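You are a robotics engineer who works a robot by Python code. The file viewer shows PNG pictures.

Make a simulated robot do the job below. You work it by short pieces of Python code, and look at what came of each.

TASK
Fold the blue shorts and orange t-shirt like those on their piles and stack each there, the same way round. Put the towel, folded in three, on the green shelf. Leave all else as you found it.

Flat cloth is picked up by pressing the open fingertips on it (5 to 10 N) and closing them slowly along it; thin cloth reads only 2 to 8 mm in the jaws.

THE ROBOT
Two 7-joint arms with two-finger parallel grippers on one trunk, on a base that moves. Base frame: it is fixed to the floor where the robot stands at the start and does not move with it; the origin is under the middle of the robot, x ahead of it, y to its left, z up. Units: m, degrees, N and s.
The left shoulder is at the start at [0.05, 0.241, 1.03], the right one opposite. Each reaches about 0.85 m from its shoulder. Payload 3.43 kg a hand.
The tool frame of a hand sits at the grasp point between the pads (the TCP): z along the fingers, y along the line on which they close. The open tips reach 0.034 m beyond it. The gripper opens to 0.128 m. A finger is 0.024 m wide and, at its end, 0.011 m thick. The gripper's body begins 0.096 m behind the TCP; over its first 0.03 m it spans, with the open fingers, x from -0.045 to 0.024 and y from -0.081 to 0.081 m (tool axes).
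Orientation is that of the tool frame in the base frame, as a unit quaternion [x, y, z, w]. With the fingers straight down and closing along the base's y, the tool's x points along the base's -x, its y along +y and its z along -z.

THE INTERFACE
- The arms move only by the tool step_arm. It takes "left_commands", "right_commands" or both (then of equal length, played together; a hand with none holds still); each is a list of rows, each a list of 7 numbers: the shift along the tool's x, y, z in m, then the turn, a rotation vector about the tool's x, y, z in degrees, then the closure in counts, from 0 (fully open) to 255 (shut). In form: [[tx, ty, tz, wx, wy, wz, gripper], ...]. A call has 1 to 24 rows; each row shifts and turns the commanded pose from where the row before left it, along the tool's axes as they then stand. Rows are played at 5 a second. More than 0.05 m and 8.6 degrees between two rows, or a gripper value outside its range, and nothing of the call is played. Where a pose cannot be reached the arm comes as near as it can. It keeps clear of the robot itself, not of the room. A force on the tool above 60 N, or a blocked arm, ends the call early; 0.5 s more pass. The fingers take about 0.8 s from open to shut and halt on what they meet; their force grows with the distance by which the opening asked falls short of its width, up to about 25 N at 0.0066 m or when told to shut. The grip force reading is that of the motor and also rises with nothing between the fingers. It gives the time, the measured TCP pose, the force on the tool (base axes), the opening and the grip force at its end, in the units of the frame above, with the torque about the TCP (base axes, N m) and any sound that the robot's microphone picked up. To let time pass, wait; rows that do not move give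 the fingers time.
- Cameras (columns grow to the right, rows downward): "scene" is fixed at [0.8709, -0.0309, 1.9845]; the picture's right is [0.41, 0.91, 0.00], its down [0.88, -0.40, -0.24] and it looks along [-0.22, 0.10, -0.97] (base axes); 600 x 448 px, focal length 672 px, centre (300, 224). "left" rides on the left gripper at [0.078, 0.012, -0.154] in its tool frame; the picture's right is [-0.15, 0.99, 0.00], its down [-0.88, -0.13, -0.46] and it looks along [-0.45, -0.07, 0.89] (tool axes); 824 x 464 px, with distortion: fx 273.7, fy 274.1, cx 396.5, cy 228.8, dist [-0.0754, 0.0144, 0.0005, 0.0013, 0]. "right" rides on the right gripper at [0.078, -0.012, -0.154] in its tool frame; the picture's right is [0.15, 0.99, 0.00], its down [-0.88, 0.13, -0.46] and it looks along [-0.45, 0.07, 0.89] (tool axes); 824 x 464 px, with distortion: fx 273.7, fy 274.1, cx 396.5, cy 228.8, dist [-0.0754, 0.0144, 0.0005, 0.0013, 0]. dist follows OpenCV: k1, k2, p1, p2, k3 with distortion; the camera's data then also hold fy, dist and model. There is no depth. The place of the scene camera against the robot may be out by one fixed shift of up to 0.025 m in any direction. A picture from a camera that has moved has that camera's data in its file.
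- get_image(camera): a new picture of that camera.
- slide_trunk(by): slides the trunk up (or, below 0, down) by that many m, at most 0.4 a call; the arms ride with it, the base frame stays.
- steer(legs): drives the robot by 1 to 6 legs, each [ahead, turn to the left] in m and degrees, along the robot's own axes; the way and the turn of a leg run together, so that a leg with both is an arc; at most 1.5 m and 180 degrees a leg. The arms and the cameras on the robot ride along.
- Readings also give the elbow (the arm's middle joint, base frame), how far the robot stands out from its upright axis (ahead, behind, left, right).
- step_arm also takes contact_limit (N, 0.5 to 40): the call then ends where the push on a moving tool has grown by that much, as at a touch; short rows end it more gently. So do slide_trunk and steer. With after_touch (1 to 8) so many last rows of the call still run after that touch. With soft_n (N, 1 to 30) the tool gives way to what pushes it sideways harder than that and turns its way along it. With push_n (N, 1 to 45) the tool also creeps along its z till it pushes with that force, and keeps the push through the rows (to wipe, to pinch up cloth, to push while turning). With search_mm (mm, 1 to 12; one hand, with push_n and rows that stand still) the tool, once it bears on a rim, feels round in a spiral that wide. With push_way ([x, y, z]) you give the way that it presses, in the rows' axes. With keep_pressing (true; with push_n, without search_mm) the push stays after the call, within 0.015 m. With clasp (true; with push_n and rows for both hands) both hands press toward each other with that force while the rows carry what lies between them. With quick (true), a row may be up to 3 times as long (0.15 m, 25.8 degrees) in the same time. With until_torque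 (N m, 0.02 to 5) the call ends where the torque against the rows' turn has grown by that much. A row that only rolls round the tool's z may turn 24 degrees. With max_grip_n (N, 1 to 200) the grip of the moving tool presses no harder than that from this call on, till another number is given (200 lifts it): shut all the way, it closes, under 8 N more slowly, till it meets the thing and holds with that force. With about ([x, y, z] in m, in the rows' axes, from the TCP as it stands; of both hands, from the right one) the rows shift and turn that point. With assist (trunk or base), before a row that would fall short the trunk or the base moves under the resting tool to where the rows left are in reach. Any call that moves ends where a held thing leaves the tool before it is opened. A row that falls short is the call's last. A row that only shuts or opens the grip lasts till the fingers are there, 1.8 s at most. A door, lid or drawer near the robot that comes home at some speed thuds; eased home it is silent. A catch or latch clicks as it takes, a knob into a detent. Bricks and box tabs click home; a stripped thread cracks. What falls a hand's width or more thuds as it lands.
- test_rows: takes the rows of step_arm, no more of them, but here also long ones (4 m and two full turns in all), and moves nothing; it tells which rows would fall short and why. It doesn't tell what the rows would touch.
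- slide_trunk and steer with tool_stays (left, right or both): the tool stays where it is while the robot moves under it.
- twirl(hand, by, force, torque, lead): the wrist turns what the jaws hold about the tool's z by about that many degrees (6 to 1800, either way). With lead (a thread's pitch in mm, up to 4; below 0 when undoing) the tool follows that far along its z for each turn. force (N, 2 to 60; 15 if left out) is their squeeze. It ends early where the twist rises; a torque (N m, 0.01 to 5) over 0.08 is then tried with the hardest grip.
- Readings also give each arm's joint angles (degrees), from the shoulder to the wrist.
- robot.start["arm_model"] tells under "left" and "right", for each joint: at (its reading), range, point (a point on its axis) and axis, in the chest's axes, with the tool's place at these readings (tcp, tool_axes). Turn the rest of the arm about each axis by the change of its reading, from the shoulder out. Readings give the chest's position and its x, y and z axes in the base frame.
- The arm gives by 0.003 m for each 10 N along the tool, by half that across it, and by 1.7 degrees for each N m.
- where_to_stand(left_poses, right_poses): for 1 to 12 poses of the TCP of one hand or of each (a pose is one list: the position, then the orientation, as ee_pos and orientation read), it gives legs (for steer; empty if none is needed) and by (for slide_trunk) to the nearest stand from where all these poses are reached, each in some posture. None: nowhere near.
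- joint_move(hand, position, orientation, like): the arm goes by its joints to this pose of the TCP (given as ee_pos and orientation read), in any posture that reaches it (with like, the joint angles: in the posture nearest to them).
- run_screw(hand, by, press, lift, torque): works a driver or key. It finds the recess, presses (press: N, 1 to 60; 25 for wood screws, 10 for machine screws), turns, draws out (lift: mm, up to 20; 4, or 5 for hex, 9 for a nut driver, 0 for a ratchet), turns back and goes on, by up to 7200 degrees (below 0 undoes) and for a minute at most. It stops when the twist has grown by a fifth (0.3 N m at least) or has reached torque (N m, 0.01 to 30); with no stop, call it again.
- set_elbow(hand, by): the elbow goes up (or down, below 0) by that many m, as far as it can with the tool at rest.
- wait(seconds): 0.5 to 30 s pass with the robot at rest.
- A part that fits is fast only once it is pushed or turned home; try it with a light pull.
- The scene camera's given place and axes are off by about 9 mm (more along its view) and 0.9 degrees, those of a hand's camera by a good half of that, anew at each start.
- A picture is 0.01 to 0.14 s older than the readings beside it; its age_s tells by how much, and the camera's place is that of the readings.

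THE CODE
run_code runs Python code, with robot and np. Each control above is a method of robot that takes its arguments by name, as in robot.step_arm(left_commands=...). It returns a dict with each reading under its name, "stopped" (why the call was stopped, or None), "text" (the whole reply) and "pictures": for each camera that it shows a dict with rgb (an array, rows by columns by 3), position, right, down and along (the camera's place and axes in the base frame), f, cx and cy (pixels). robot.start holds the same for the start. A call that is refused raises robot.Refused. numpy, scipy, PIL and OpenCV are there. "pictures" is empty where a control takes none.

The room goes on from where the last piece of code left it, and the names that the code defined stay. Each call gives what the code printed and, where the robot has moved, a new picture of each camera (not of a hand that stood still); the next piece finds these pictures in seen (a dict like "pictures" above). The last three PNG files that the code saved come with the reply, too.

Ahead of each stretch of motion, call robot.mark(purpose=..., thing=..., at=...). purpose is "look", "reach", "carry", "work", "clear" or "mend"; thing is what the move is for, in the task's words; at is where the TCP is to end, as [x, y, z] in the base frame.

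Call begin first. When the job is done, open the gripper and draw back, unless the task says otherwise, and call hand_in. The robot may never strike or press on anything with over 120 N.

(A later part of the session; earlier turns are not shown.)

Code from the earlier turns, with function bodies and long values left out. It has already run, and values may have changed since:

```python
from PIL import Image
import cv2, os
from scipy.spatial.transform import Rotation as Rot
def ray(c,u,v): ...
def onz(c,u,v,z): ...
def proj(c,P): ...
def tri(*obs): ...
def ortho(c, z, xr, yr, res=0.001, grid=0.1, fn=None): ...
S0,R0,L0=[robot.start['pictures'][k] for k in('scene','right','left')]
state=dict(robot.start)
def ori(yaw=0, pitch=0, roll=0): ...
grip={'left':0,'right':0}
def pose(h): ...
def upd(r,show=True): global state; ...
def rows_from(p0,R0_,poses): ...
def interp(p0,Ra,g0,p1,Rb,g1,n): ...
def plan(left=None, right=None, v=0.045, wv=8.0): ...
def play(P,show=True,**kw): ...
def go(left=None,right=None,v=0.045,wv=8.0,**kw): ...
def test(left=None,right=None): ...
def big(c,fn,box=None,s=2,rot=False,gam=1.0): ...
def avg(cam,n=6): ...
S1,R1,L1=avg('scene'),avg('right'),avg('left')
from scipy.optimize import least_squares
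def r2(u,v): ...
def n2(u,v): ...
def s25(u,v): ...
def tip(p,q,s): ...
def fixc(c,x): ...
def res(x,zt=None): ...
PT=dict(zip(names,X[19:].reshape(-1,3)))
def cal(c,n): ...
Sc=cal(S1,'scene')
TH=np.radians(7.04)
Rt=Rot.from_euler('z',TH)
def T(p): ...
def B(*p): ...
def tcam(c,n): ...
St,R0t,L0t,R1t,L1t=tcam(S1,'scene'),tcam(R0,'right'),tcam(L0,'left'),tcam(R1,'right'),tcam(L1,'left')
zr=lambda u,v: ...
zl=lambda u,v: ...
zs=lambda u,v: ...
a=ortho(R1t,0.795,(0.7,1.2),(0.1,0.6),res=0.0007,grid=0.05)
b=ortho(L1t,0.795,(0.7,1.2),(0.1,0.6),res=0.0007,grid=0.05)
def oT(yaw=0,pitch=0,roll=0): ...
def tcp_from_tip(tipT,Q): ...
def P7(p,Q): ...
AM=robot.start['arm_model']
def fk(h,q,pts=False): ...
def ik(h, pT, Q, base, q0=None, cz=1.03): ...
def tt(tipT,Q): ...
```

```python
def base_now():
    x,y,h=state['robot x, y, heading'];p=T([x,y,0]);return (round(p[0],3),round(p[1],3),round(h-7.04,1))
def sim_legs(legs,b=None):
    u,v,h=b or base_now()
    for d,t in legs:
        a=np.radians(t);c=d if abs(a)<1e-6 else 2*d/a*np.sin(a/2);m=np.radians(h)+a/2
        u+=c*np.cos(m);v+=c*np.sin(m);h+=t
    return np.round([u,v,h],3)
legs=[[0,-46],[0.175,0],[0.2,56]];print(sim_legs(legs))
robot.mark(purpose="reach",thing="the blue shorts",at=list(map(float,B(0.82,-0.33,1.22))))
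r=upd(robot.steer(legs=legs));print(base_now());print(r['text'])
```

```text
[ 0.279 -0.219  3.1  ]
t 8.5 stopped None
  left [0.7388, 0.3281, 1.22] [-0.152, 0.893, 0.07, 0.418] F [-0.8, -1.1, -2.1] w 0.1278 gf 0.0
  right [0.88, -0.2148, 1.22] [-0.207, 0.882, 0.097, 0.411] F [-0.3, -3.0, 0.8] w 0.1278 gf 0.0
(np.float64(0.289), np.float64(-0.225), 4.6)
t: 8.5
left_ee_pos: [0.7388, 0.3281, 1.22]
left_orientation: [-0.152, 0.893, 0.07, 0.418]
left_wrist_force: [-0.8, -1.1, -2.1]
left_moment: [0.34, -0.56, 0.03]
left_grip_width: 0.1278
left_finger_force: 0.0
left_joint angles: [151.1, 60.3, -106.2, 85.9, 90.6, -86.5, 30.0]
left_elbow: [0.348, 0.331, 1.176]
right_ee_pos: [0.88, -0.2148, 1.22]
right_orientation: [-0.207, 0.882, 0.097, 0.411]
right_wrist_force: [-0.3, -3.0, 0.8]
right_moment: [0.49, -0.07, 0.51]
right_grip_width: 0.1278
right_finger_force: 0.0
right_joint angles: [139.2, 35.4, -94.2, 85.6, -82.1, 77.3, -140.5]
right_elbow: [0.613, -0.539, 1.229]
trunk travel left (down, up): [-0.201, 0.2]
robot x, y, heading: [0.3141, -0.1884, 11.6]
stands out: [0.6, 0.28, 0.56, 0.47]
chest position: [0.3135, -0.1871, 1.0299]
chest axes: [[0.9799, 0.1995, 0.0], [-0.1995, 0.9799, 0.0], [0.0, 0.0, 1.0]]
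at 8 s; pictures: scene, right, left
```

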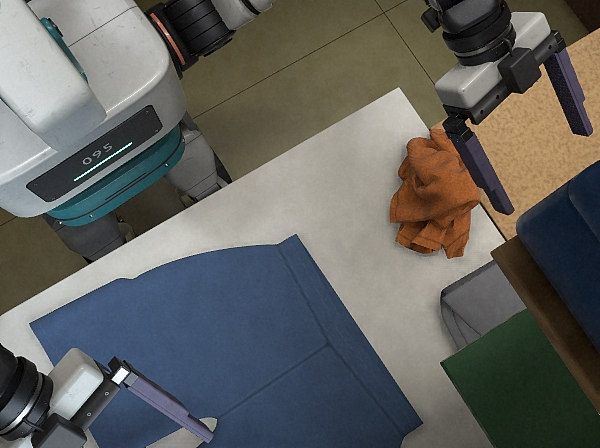

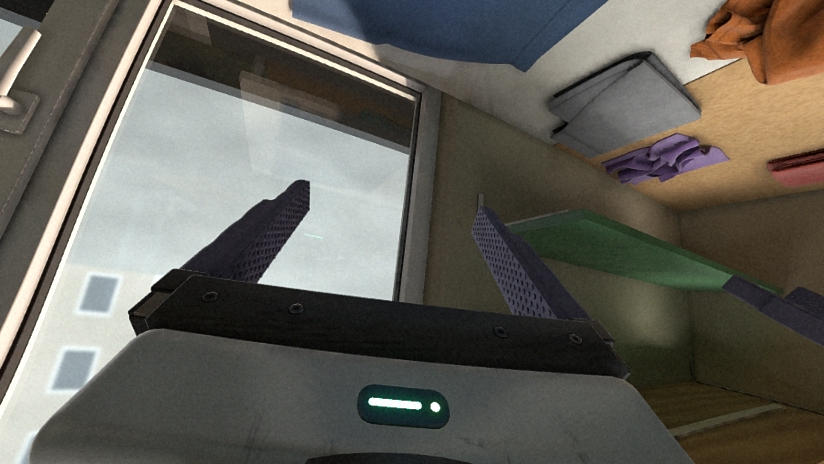

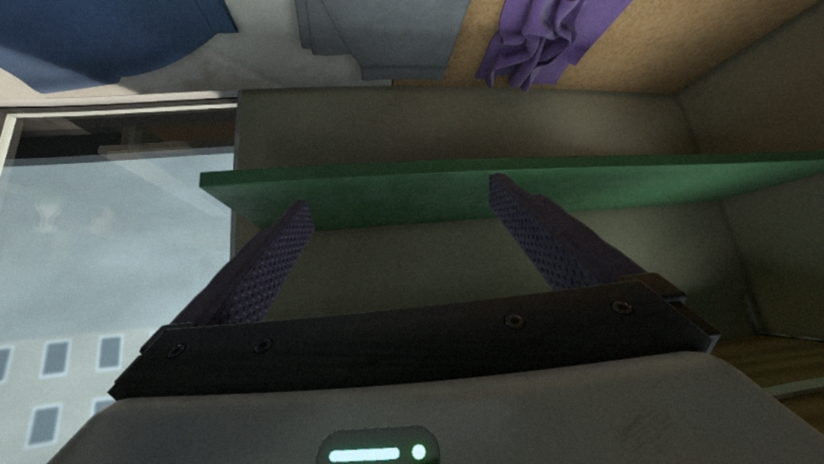

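```python
S2,R2,L2=avg('scene',3),avg('right'),avg('left')
S2t,R2t,L2t=tcam(S2,'scene'),tcam(R2,'right'),tcam(L2,'left')
big(S2,'a.png',(0,60,260,280),5,False,0.7)
a=ortho(R2t,0.769,(0.85,1.25),(-0.6,0.6),res=0.0008,grid=0.05);b=ortho(L2t,0.769,(0.85,1.25),(-0.6,0.6),res=0.0008,grid=0.05)
Image.fromarray((255*(np.vstack([a,b])/255.)**0.6).astype(np.uint8)).save('b.png')
big(R2,'c.png',(530,30,730,200),7,True,0.65)
print('shelf top',tri((L2t,200,185),(S2t,*s25(1108,903)),(R2t,578,215)),'under',tri((L2t,200.5,172),(R2t,578,209)))
# chest screw by motion parallax
x,y,h=state['robot x, y, heading'];Rb=Rot.from_euler('z',h,degrees=True)
def inrobot(c):
    d=dict(c);d['position']=Rb.inv().apply(c['position']-np.array([x,y,0]))
    for k in('right','down','along'): d[k]=Rb.inv().apply(c[k])
    return d
print(tri((Sc,109,24),(inrobot(Sc),91,217)))
```

```text
shelf top (array([0.924 , 0.0267, 1.1132]), [0.001, 0.0056, 0.0054]) under (array([0.9271, 0.0248, 1.0991]), [0.003, 0.003])
(array([ 0.1393, -0.0748,  0.842 ]), [0.0018, 0.0018])
at 8 s; pictures: a.png, b.png, c.png
```

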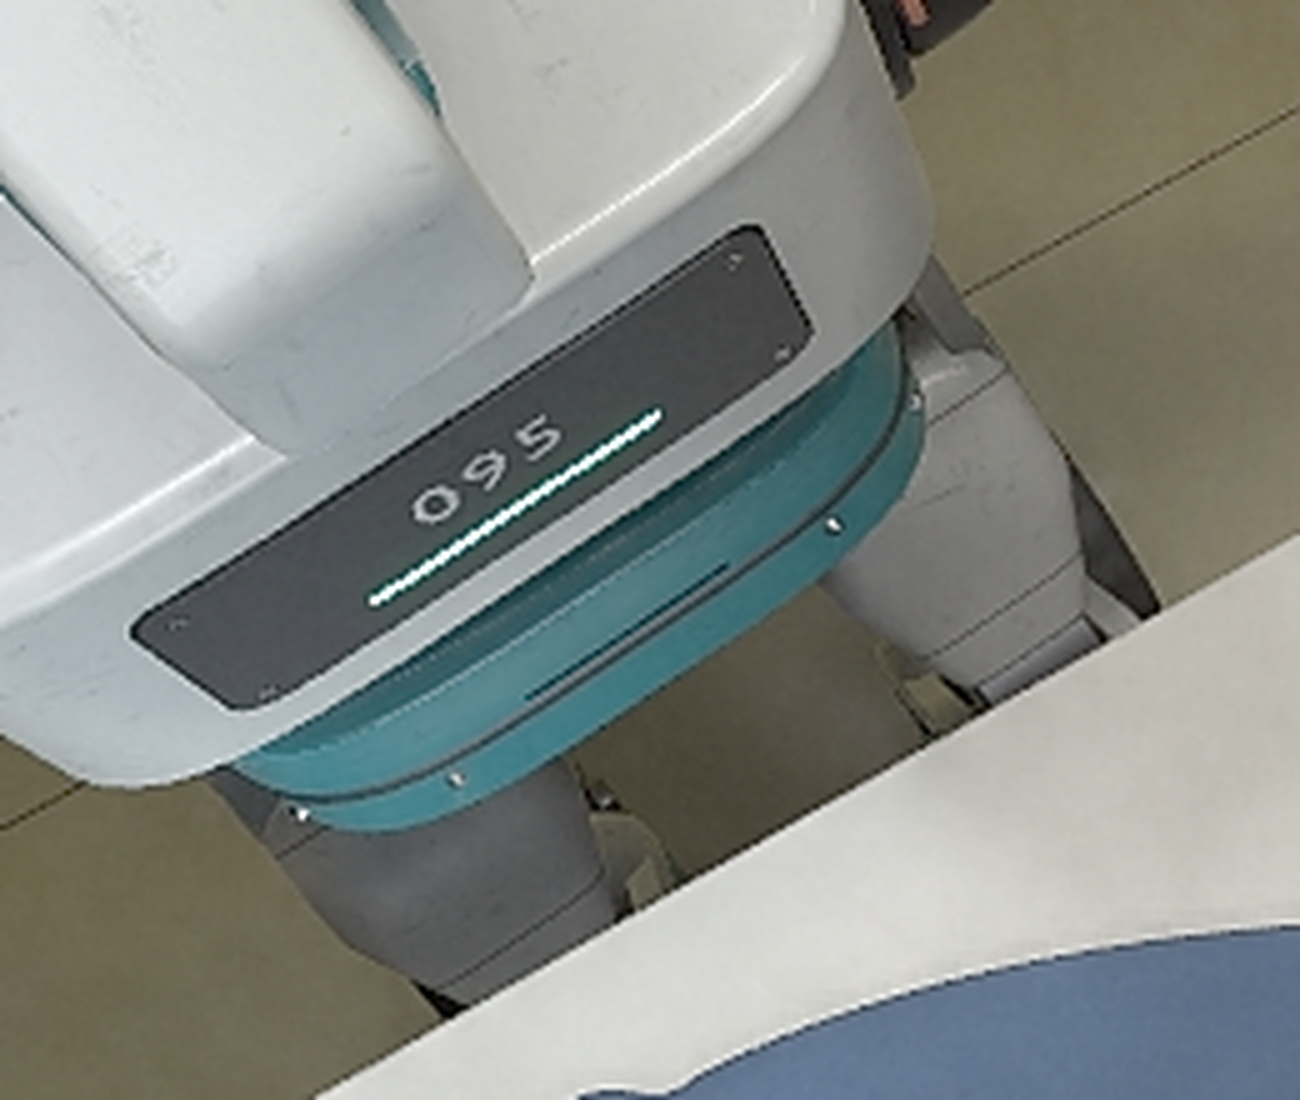

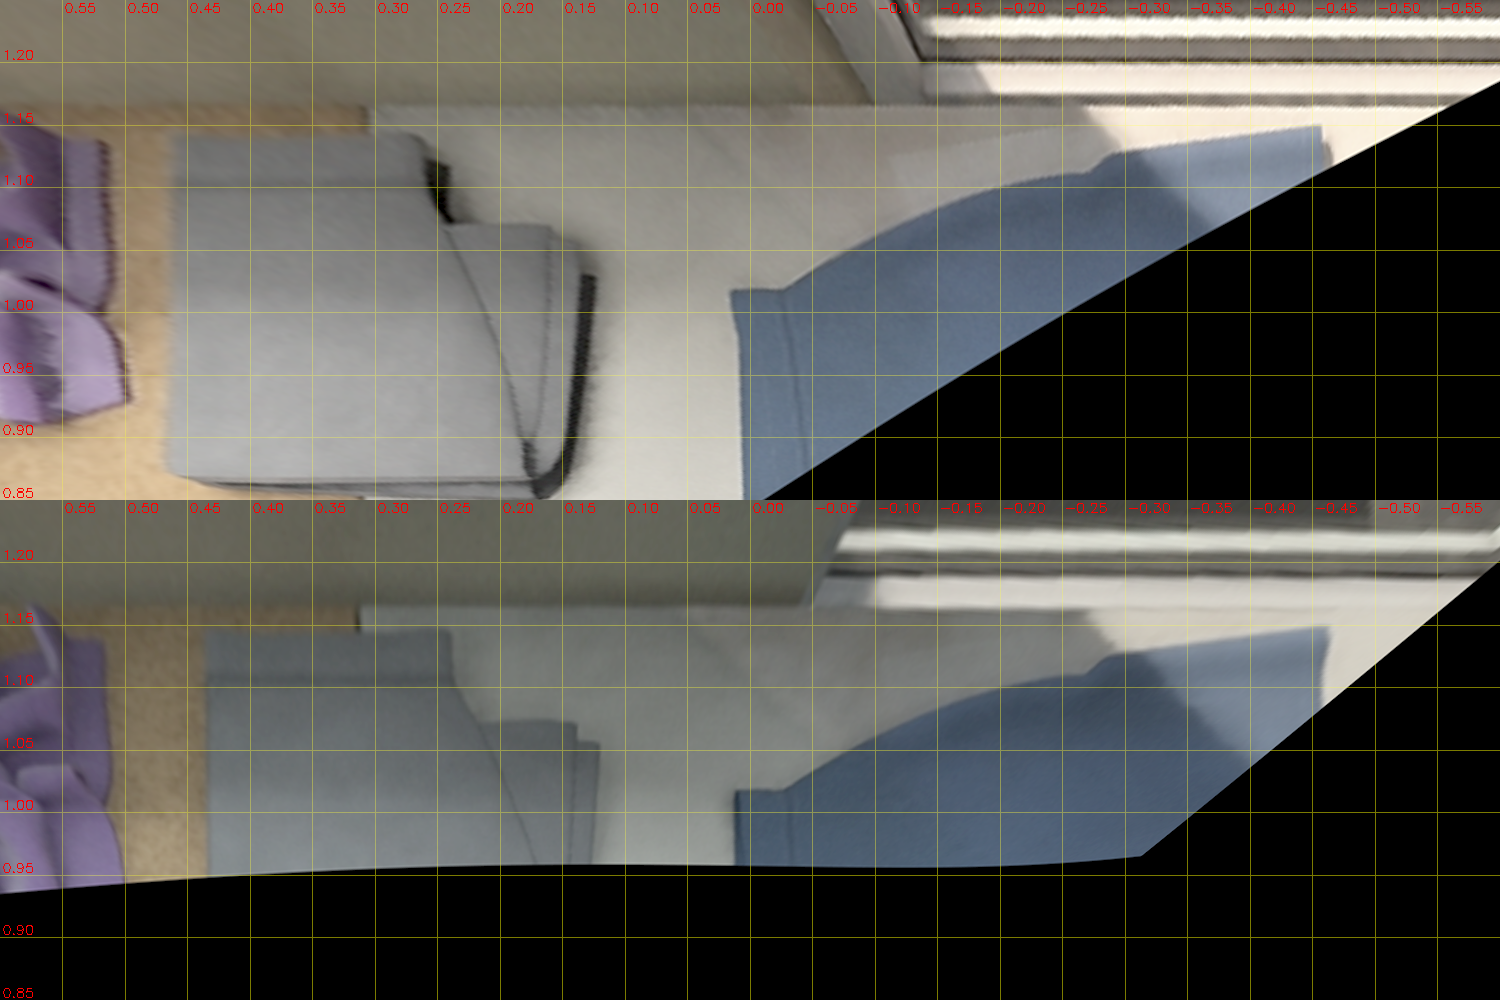

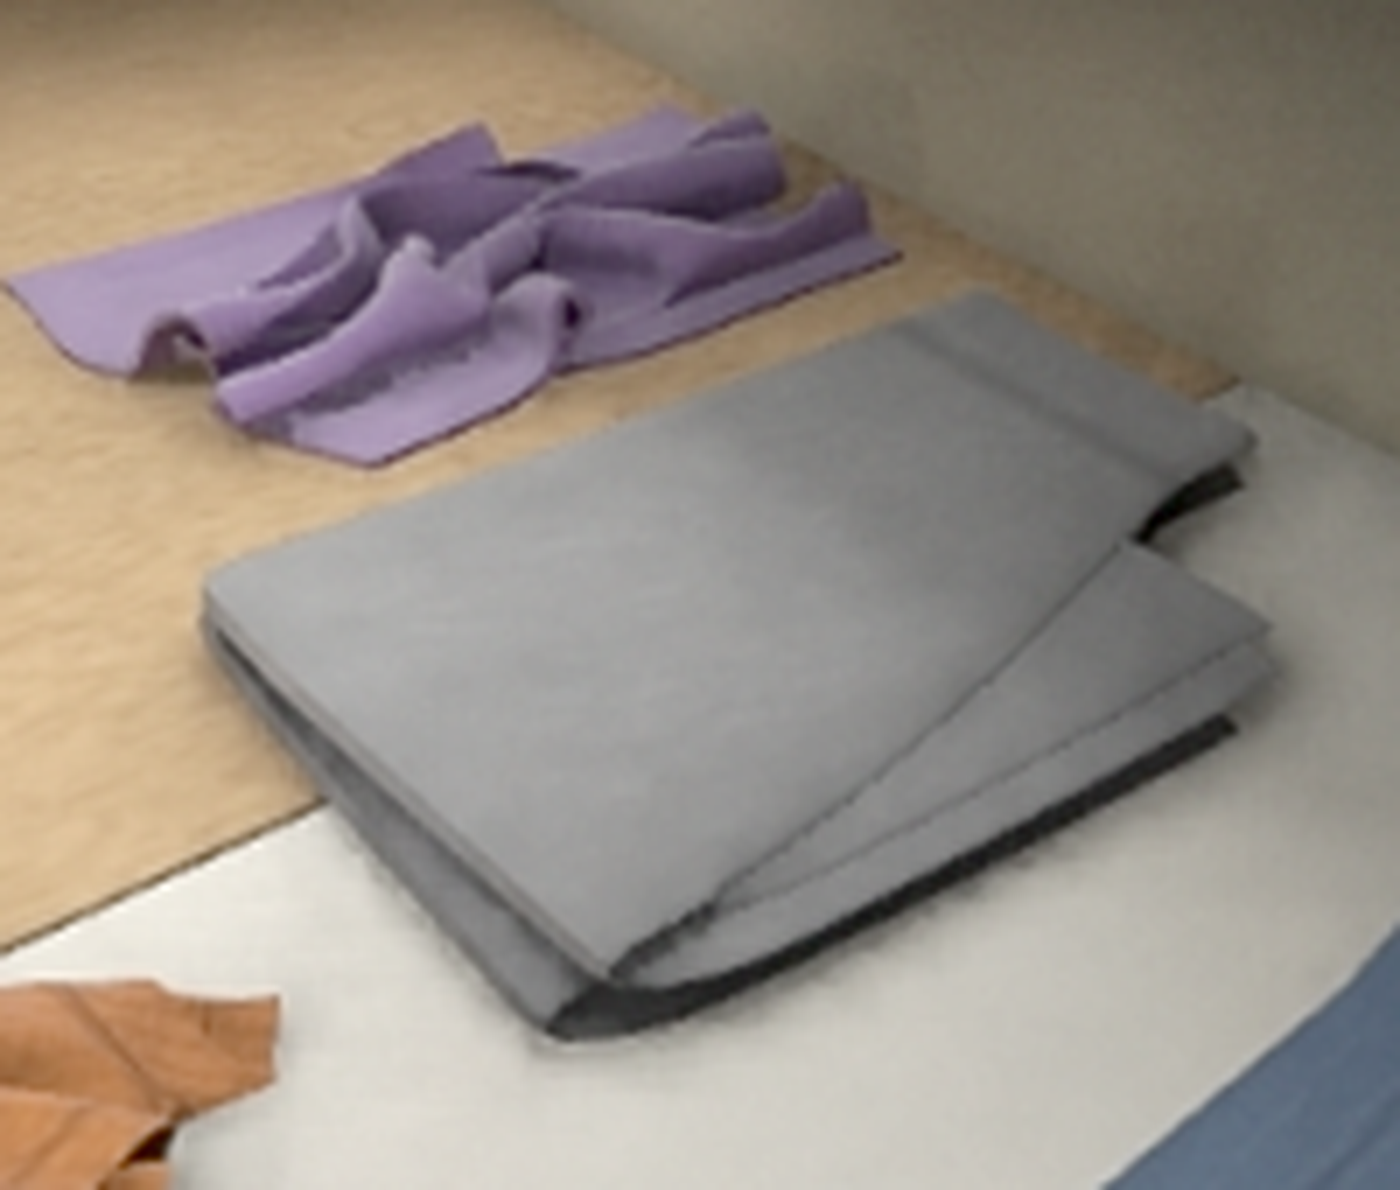

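```python
ZT=0.766
def cnt(w): return 255*(1-w/0.128)
def tcp_c(c,Q):
    # TCP (base frame) so that the lowest edge of the fingertips is at c (table frame)
    xs=Q.apply([1,0,0]);s=0.012*np.clip(-xs[2]/0.2,-1,1)
    return B(c)-Q.apply([s,0,0.034])
def con(h):
    p,Q=pose(h);xs=Q.apply([1,0,0]);s=0.012*np.clip(-xs[2]/0.2,-1,1);return T(p+Q.apply([s,0,0.034])).round(4)
def W(c,Q,w=None): return (tcp_c(c,Q),Q,None if w is None else cnt(w))
Q=oT(0,46)
print(ik('right',T(tcp_c([1.127,-0.42,ZT],Q)),Q,base_now()),ik('left',T(tcp_c([1.0,-0.025,ZT],Q)),Q,base_now()))
Lw=[W([0.84,0.05,1.0],Q,0.08),W([1.0,-0.025,ZT+0.025],Q,0.05)]
Rw=[W([1.0,-0.38,1.0],Q,0.08),W([1.127,-0.42,ZT+0.025],Q,0.05)]
r=test(Lw,Rw)
if 'every row is in reach' in r['text']:
    robot.mark(purpose="reach",thing="the far corners of the blue shorts",at=list(map(float,Rw[-1][0])))
    r=go(Lw,Rw);print(con('left'),con('right'),state['chest position'])
```

```text
(array([  90.,   19., -111.,   39., -102.,   37., -140.]), 0.0, 0.0, array([ 0.66, -0.52,  1.02]), array([ 0.94, -0.42,  0.96])) (array([  94.,   26., -110.,   77.,   54.,  -46.,   68.]), 0.0, 0.0, array([0.59, 0.16, 1.05]), array([ 0.81, -0.02,  0.96]))
every row is in reach
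t 11.5 stopped None
  left [0.9801, 0.0962, 0.8233] [-0.057, 0.918, 0.024, 0.391] F [0.1, -1.2, -1.8] w 0.0507 gf 0.1
  right [1.1539, -0.2802, 0.8233] [-0.059, 0.919, 0.025, 0.389] F [-2.1, -1.9, -0.9] w 0.05 gf 0.0
[ 1.0007 -0.0246  0.7911] [ 1.1269 -0.4194  0.791 ] [0.3133, -0.1871, 1.0297]
at 11 s; pictures: scene, right, left
```

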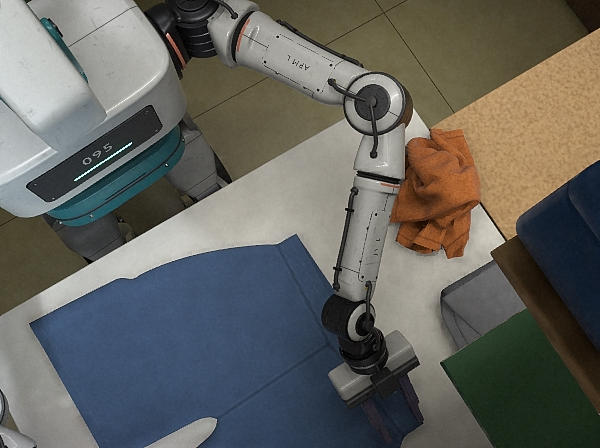

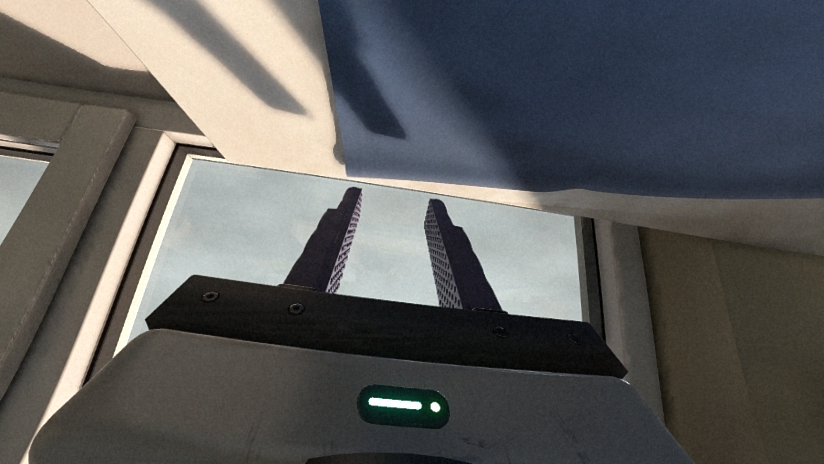

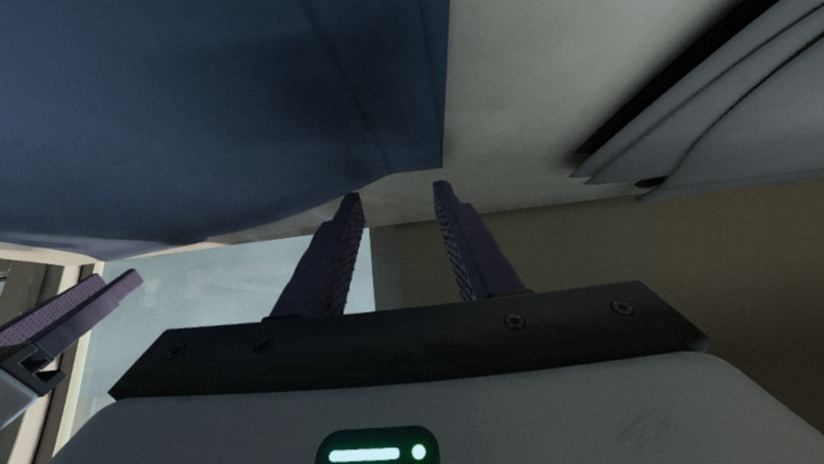

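```python
def cams(): 
    return {k:tcam(seen[k],k) for k in seen}
def mark_tips(im,h,xr,yr,res):
    p,Q=pose(h);w=state[h+'_grip_width']
    for s in(-1,1):
        c=np.array(con(h))+T(Q.apply([0,s*(w/2+0.005),0]))
        cv2.circle(im,(int((yr[1]-c[1])/res),int((xr[1]-c[0])/res)),5,(0,255,0),2)
    return im
def near(h,z,c=None,d=0.12,res=0.0004,gam=0.6,cam=None):
    c=con(h) if c is None else c;xr=(c[0]-d,c[0]+d);yr=(c[1]-d,c[1]+d)
    im=ortho(cam or tcam(seen[h],h),z,xr,yr,res=res,grid=0.02);im=(255*(im/255.)**gam).astype(np.uint8)
    return mark_tips(im,h,xr,yr,res)
Image.fromarray(np.hstack([near('left',0.769),near('right',0.769)])).save('a.png')
C=cams()
print('waist corner',tri((C['left'],442,167),(S2t,*s25(1058,1057)),(L2t,238,32)),'hem corner',tri((C['right'],346,175),(R2t,294,20),(R1t,*r2(1075,699))))
```

```text
Traceback (most recent call last):
  File "code15", line 14, in <module>
    Image.fromarray(np.hstack([near('left',0.769),near('right',0.769)])).save('a.png')
                    ~~~~~~~~~^^^^^^^^^^^^^^^^^^^^^^^^^^^^^^^^^^^^^^^^^^
ValueError: all the input array dimensions except for the concatenation axis must match exactly, but along dimension 0, the array at index 0 has size 600 and the array at index 1 has size 601
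at 11 s; pictures: none, as the robot has not moved
```

```python
def hs(ims,fn):
    H=min(i.shape[0] for i in ims);Image.fromarray(np.hstack([i[:H] for i in ims])).save(fn)
hs([near('left',0.769),near('right',0.769)],'a.png')
C=cams()
print('waist corner',tri((C['left'],442,167),(S2t,*s25(1058,1057)),(L2t,238,32)),'hem corner',tri((C['right'],346,175),(R2t,294,20),(R1t,*r2(1075,699))))
```

```text
waist corner (array([1.0149, 0.0124, 0.7701]), [0.0029, 0.0025, 0.0018]) hem corner (array([ 1.1585, -0.4569,  0.7633]), [0.0029, 0.005, 0.0033])
at 11 s; pictures: a.png
```

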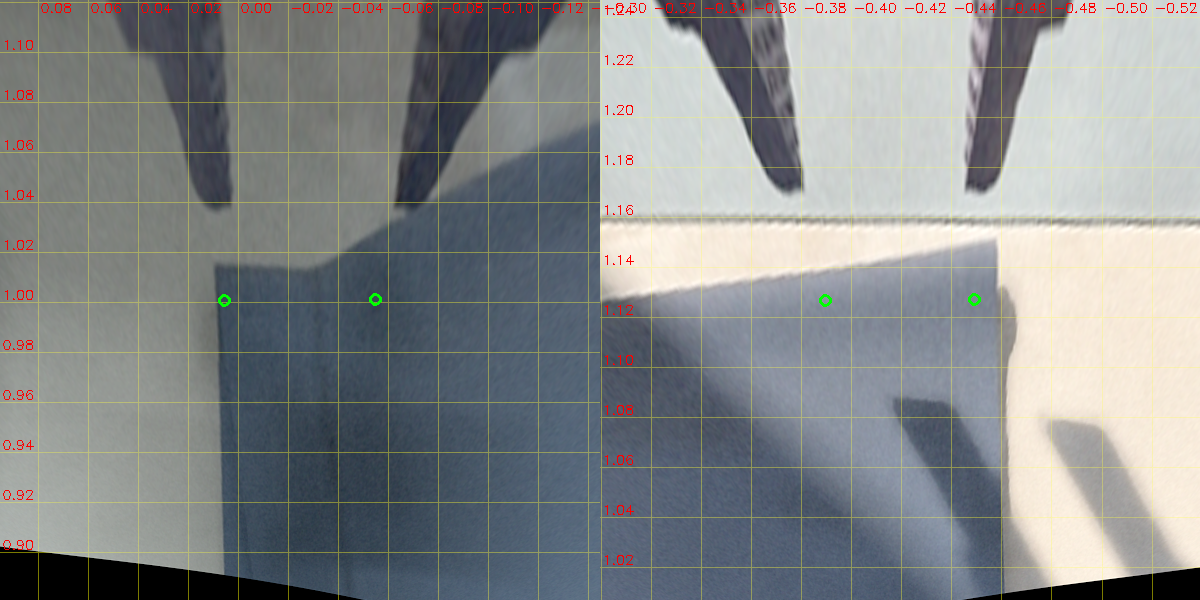

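```python
def down_way(h): return [float(a) for a in pose(h)[1].inv().apply([0,0,-1])]
def press(hands,N=7,n=5):
    r=robot.step_arm(**{h+'_commands':[[0,0,0,0,0,0,grip[h]]]*n for h in hands},push_n=N,push_way=down_way(hands[0]));upd(r);print([con(h) for h in hands]);return r
Q=oT(0,46)
go([W([1.0,-0.030,ZT+0.009],Q)],[W([1.127,-0.42,ZT+0.009],Q)])
r=press(['left','right']);print(r['text'])
```

```text
t 12.2 stopped None
  left [0.98, 0.0909, 0.8062] [-0.057, 0.918, 0.024, 0.392] F [0.0, -1.5, -2.2] w 0.0507 gf 0.1
  right [1.1544, -0.281, 0.8074] [-0.054, 0.919, 0.022, 0.389] F [-2.3, -2.2, 1.5] w 0.05 gf 0.0
t 13.6 stopped None
  left [0.9801, 0.0905, 0.7945] [-0.055, 0.917, 0.027, 0.393] F [-0.5, -0.7, 5.9] w 0.0507 gf 0.1
  right [1.1536, -0.281, 0.7955] [-0.054, 0.919, 0.022, 0.39] F [-1.4, -0.6, 2.7] w 0.05 gf 0.0
[array([ 1.0002, -0.0301,  0.7624]), array([ 1.1266, -0.4204,  0.7632])]
t: 13.6
left_ee_pos: [0.9801, 0.0905, 0.7945]
left_orientation: [-0.055, 0.917, 0.027, 0.393]
left_wrist_force: [-0.5, -0.7, 5.9]
left_mean force: [-0.49, -0.8, 1.14]
left_moment: [0.41, -0.44, 0.07]
left_grip_width: 0.0507
left_finger_force: 0.1
left_joint angles: [98.7, 23.5, -118.4, 77.0, 55.5, -42.5, 73.8]
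left_elbow: [0.577, 0.222, 1.065]
right_ee_pos: [1.1536, -0.281, 0.7955]
right_orientation: [-0.054, 0.919, 0.022, 0.39]
right_wrist_force: [-1.4, -0.6, 2.7]
right_mean force: [-1.7, -2.02, 0.85]
right_moment: [0.12, 0.13, 0.24]
right_grip_width: 0.05
right_finger_force: 0.0
right_joint angles: [89.3, 17.8, -110.2, 37.6, -101.7, 36.9, -140.9]
right_elbow: [0.721, -0.429, 1.02]
left joints allow a turn about the tool's z of: [260.0, -170.0]
right joints allow a turn about the tool's z of: [320.0, -30.0]
trunk travel left (down, up): [-0.201, 0.2]
robot x, y, heading: [0.3142, -0.1884, 11.6]
stands out: [0.84, 0.28, 0.42, 0.38]
chest position: [0.3128, -0.1873, 1.0305]
chest axes: [[0.9798, 0.1997, 0.0011], [-0.1997, 0.9798, 0.0001], [-0.0011, -0.0004, 1.0]]
at 14 s; pictures: scene, right, left
```

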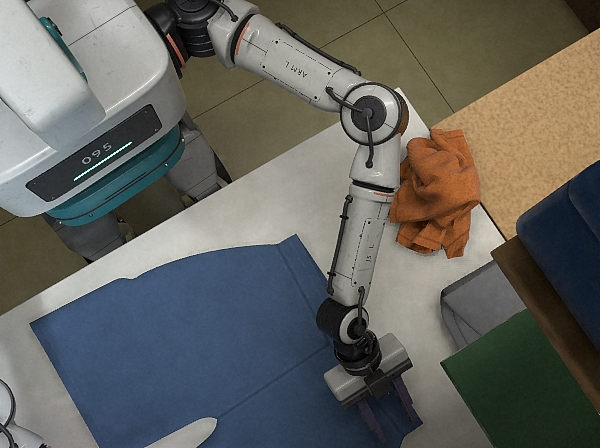

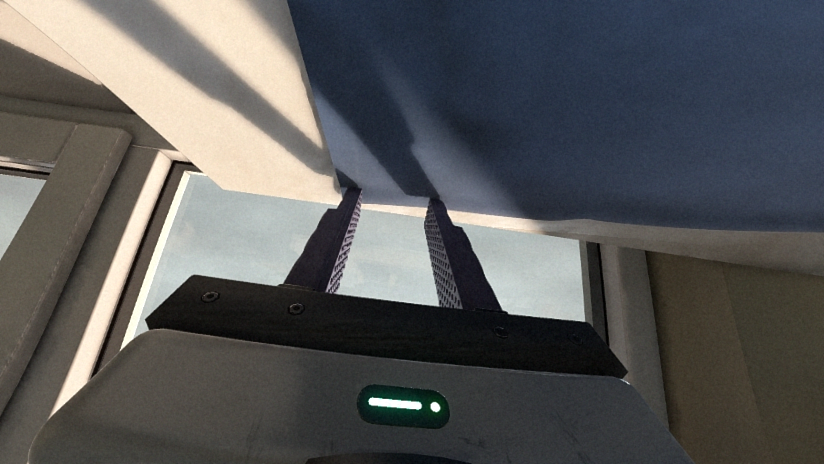

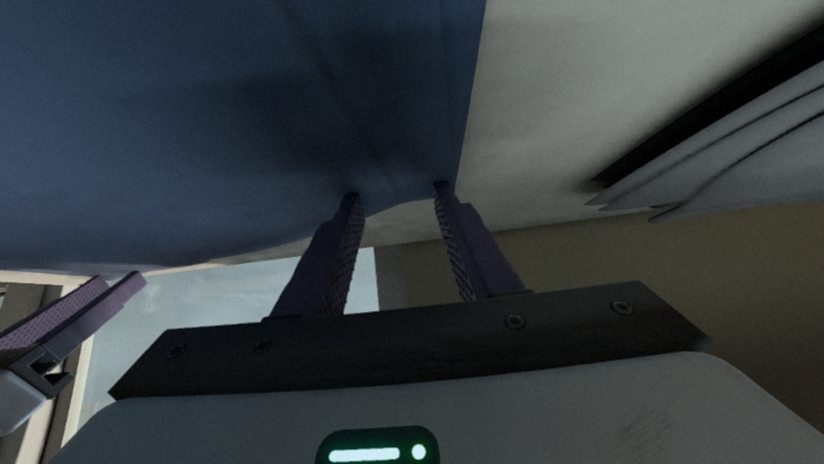

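```python
def pinch(shift,N=7,n=8,pre=2):
    # shift: {hand: sideways travel along tool y while closing}
    cmd={}
    for h,s in shift.items():
        g0=grip[h];cmd[h+'_commands']=[[0,0,0,0,0,0,g0]]*pre+[[0,s/n,0,0,0,0,int(round(g0+(255-g0)*(i+1)/n))] for i in range(n)]+[[0,0,0,0,0,0,255]]*2
    r=robot.step_arm(**cmd,push_n=N,push_way=down_way(list(shift)[0]))
    for h in shift: grip[h]=255
    upd(r);print([con(h) for h in shift]);return r
r=pinch({'left':-0.02,'right':0.02})
```

```text
t 16.5 stopped None
  left [0.9829, 0.0717, 0.7947] [-0.057, 0.917, 0.028, 0.394] F [-1.1, 0.8, 6.9] w 0.0051 gf 25.2
  right [1.1521, -0.2616, 0.7943] [-0.051, 0.917, 0.023, 0.395] F [-2.7, -3.4, 6.3] w 0.002 gf 25.2
[array([ 1.0007, -0.049 ,  0.7626]), array([ 1.1278, -0.401 ,  0.7622])]
at 17 s; pictures: scene, right, left
```

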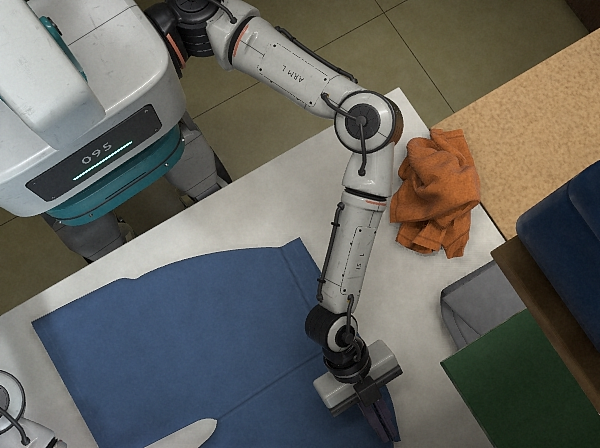

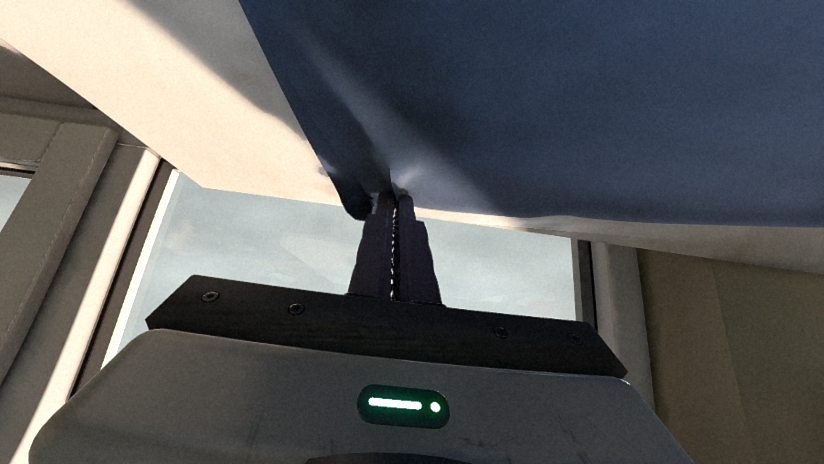

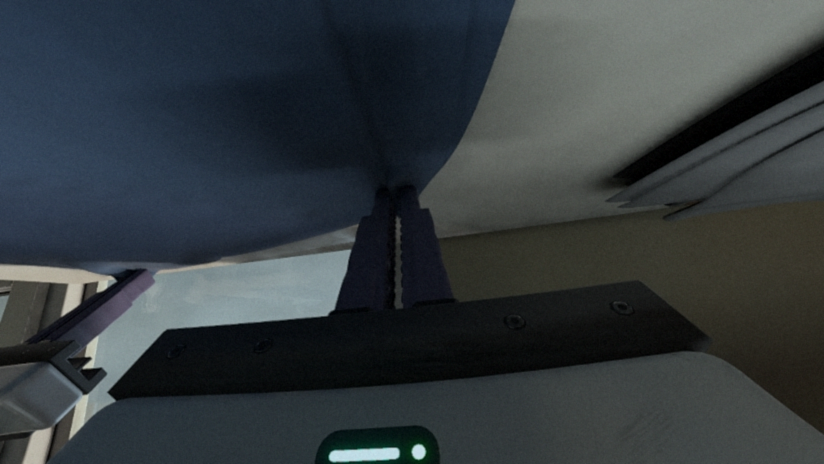

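```python
def arc(u0,u1,v0,v1,ang,k=0.8,z0=ZT):
    uc=(u0+u1)/2;r=(u0-u1)/2;a=np.radians(ang);s=ang/180
    return [uc+r*np.cos(a),v0+(v1-v0)*s,z0+abs(r)*k*np.sin(a)]
angs=[12,30,50,70,90]
Lw=[W(arc(1.0,0.64,-0.049,-0.058,a,0.85),oT(0,46)) for a in angs]
Rw=[W(arc(1.128,0.54,-0.401,-0.415,a,0.85),oT(0,46)) for a in angs]
r=test(Lw,Rw)
if 'every row is in reach' in r['text']:
    robot.mark(purpose="work",thing="fold the blue shorts lengthwise",at=list(map(float,B(0.54,-0.415,0.81))))
    r=go(Lw,Rw,v=0.03);print(con('left'),con('right'))
```

```text
every row is in reach
t 20.4 stopped None
  left [0.8056, 0.0471, 0.9462] [-0.056, 0.921, 0.021, 0.386] F [-0.1, -1.7, -1.9] w 0.0048 gf 24.3
  right [0.8645, -0.305, 1.045] [-0.06, 0.92, 0.023, 0.386] F [-1.4, -1.0, -0.7] w 0.002 gf 25.1
[ 0.8211 -0.0522  0.9138] [ 0.8364 -0.4087  1.0126]
at 20 s; pictures: scene, right, left
```

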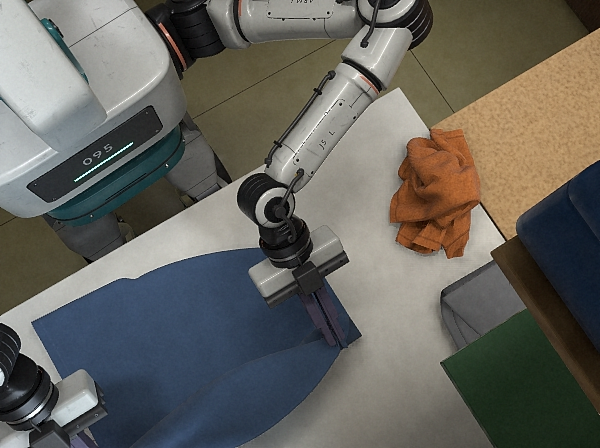

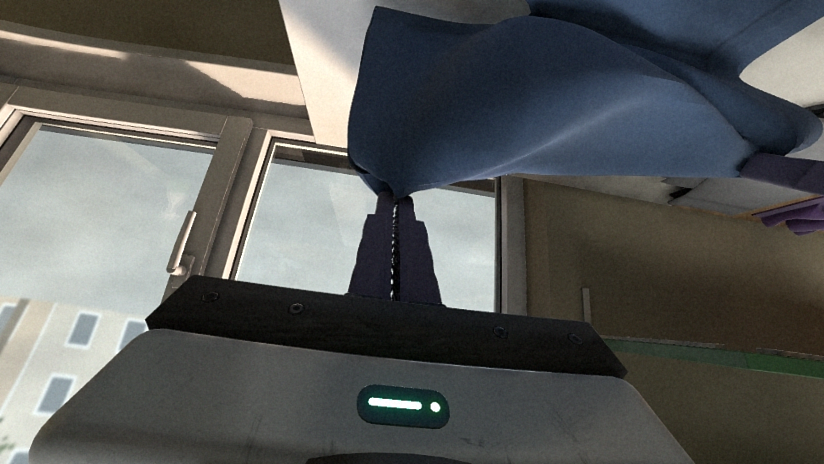

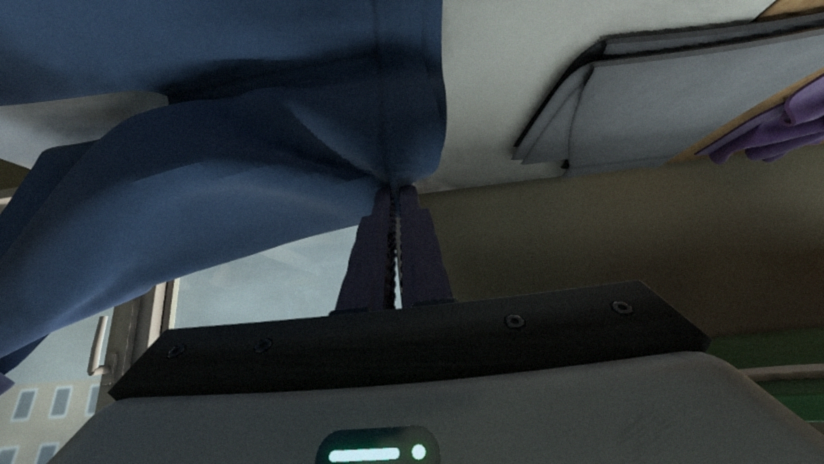

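```python
b=base_now()
for back in(0.15,0.2,0.25):
  bb=tuple(sim_legs([[-back,0]]))
  for pit in(30,45):
    Q=oT(0,pit)
    print(back,pit,'L',ik('left',T(tcp_c([0.66,-0.058,0.785],Q)),Q,bb)[:3],'R',ik('right',T(tcp_c([0.53,-0.415,0.785],Q)),Q,bb)[:3])
  Q=oT(0,46);print('   now',ik('left',T(pose('left')[0]),Q,bb)[:3],ik('right',T(pose('right')[0]),Q,bb)[:3])
C=cams();ortho(C['scene'],ZT,(0.45,1.05),(-0.6,0.2),res=0.0007,grid=0.05,fn='a.png')
```

```text
0.15 30 L (array([ 111.,   36., -116.,  113.,   70.,  -62.,   79.]), 0.0, 0.0) R (array([ 106.,   55., -107.,  141., -114.,   82.,  -86.]), 23.9, 3.2)
0.15 45 L (array([ 107.,   39., -118.,  125.,   42.,  -66.,   97.]), 0.0, 0.0) R (array([  86.,   46.,  -97.,  141., -137.,   98.,  -80.]), 63.9, 7.2)
   now (array([ 113.,   28., -110.,   85.,   72.,  -56.,   62.]), 0.0, 0.0) (array([ 123.,   36., -107.,   83., -101.,   67., -125.]), 0.0, 0.0)
0.2 30 L (array([ 108.,   33., -115.,  101.,   73.,  -60.,   70.]), 0.0, 0.0) R (array([ 115.,   54., -118.,  138., -117.,   74.,  -86.]), 0.0, 0.0)
0.2 45 L (array([ 106.,   37., -118.,  114.,   45.,  -60.,   91.]), 0.0, 0.0) R (array([  90.,   53., -101.,  141., -141.,   88.,  -83.]), 30.2, 3.0)
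   now (array([ 109.,   22., -108.,   69.,   75.,  -54.,   52.]), 0.0, 0.0) (array([ 119.,   29., -106.,   68.,  -99.,   64., -133.]), 0.0, 0.0)
0.25 30 L (array([ 105.,   29., -112.,   87.,   77.,  -58.,   61.]), 0.0, 0.0) R (array([ 113.,   51., -118.,  128., -115.,   70.,  -93.]), 0.0, 0.0)
0.25 45 L (array([ 105.,   33., -118.,  102.,   50.,  -54.,   85.]), 0.0, 0.0) R (array([ 107.,   52., -119.,  139., -142.,   77.,  -78.]), 0.0, 0.0)
   now (array([ 103.,   13., -103.,   48.,   80.,  -52.,   38.]), 0.0, 0.0) (array([ 113.,   20., -103.,   47.,  -95.,   62., -145.]), 0.0, 0.0)
at 20 s; pictures: a.png
```

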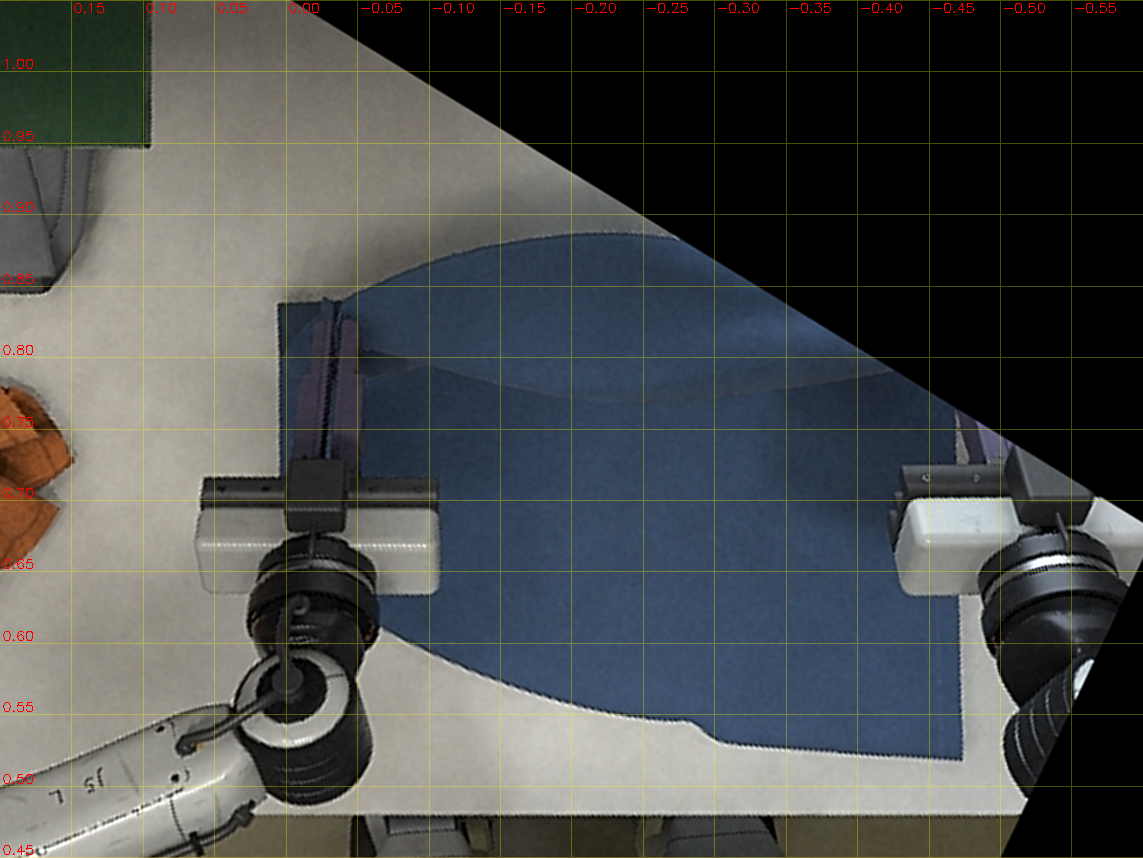

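```python
r=upd(robot.steer(legs=[[-0.25,0]],tool_stays='both'));print(base_now())
angs=[110,130,150,165]
Lw=[W(arc(1.0,0.655,-0.049,-0.058,a,0.85),oT(0,46)) for a in angs]
Rw=[W(arc(1.128,0.555,-0.401,-0.415,a,0.85),oT(0,46)) for a in angs]
r=test(Lw,Rw)
if 'every row is in reach' in r['text']:
    r=go(Lw,Rw,v=0.03);print(con('left'),con('right'))
```

```text
t 28.4 stopped None
  left [0.8145, 0.0569, 0.9465] [-0.061, 0.92, 0.024, 0.386] F [-1.0, -1.5, -2.0] w 0.0048 gf 24.6
  right [0.8774, -0.2942, 1.0449] [-0.066, 0.92, 0.026, 0.386] F [-1.5, -1.5, -0.3] w 0.002 gf 25.0
(np.float64(0.054), np.float64(-0.242), 5.1)
every row is in reach
t 32.0 stopped None
  left [0.6464, 0.0219, 0.8365] [-0.056, 0.919, 0.022, 0.389] F [-0.5, -0.8, -1.2] w 0.0048 gf 25.2
  right [0.5947, -0.3437, 0.8613] [-0.056, 0.919, 0.024, 0.388] F [-1.1, -1.5, 0.7] w 0.002 gf 24.8
[ 0.6603 -0.0576  0.8042] [ 0.5641 -0.414   0.829 ]
at 32 s; pictures: scene, right, left
```

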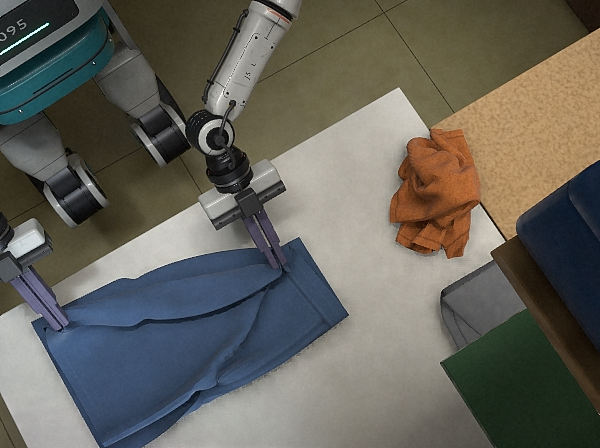

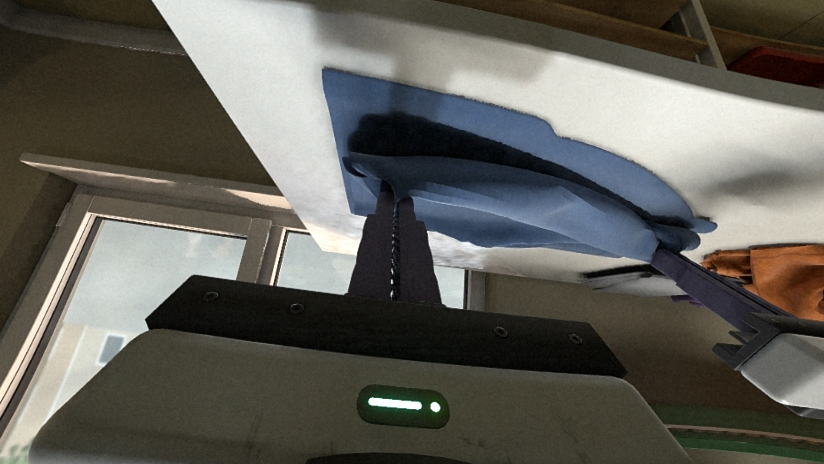

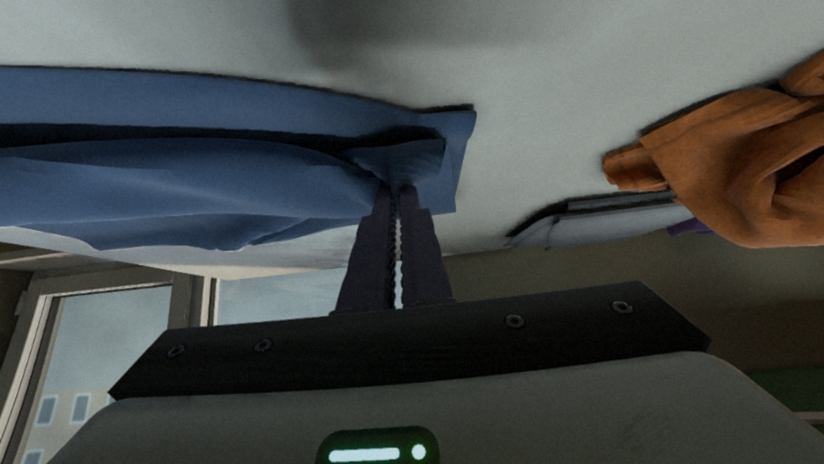

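```python
def top(xr=(0.45,1.05),yr=(-0.6,0.2),z=ZT,fn='a.png',res=0.0006,gam=0.7,n=3,grid=0.05):
    c=tcam(avg('scene',n),'scene');im=ortho(c,z,xr,yr,res=res,grid=grid);im=(255*(im/255.)**gam).astype(np.uint8);Image.fromarray(im).save(fn);return c
top(xr=(0.45,0.95),yr=(-0.55,0.1),res=0.0005)
big(seen['right'],'b.png',(280,40,760,300),3,True,0.7);big(seen['left'],'c.png',(0,40,520,300),3,True,0.6)
```

```text
at 34 s; pictures: a.png, b.png, c.png
```

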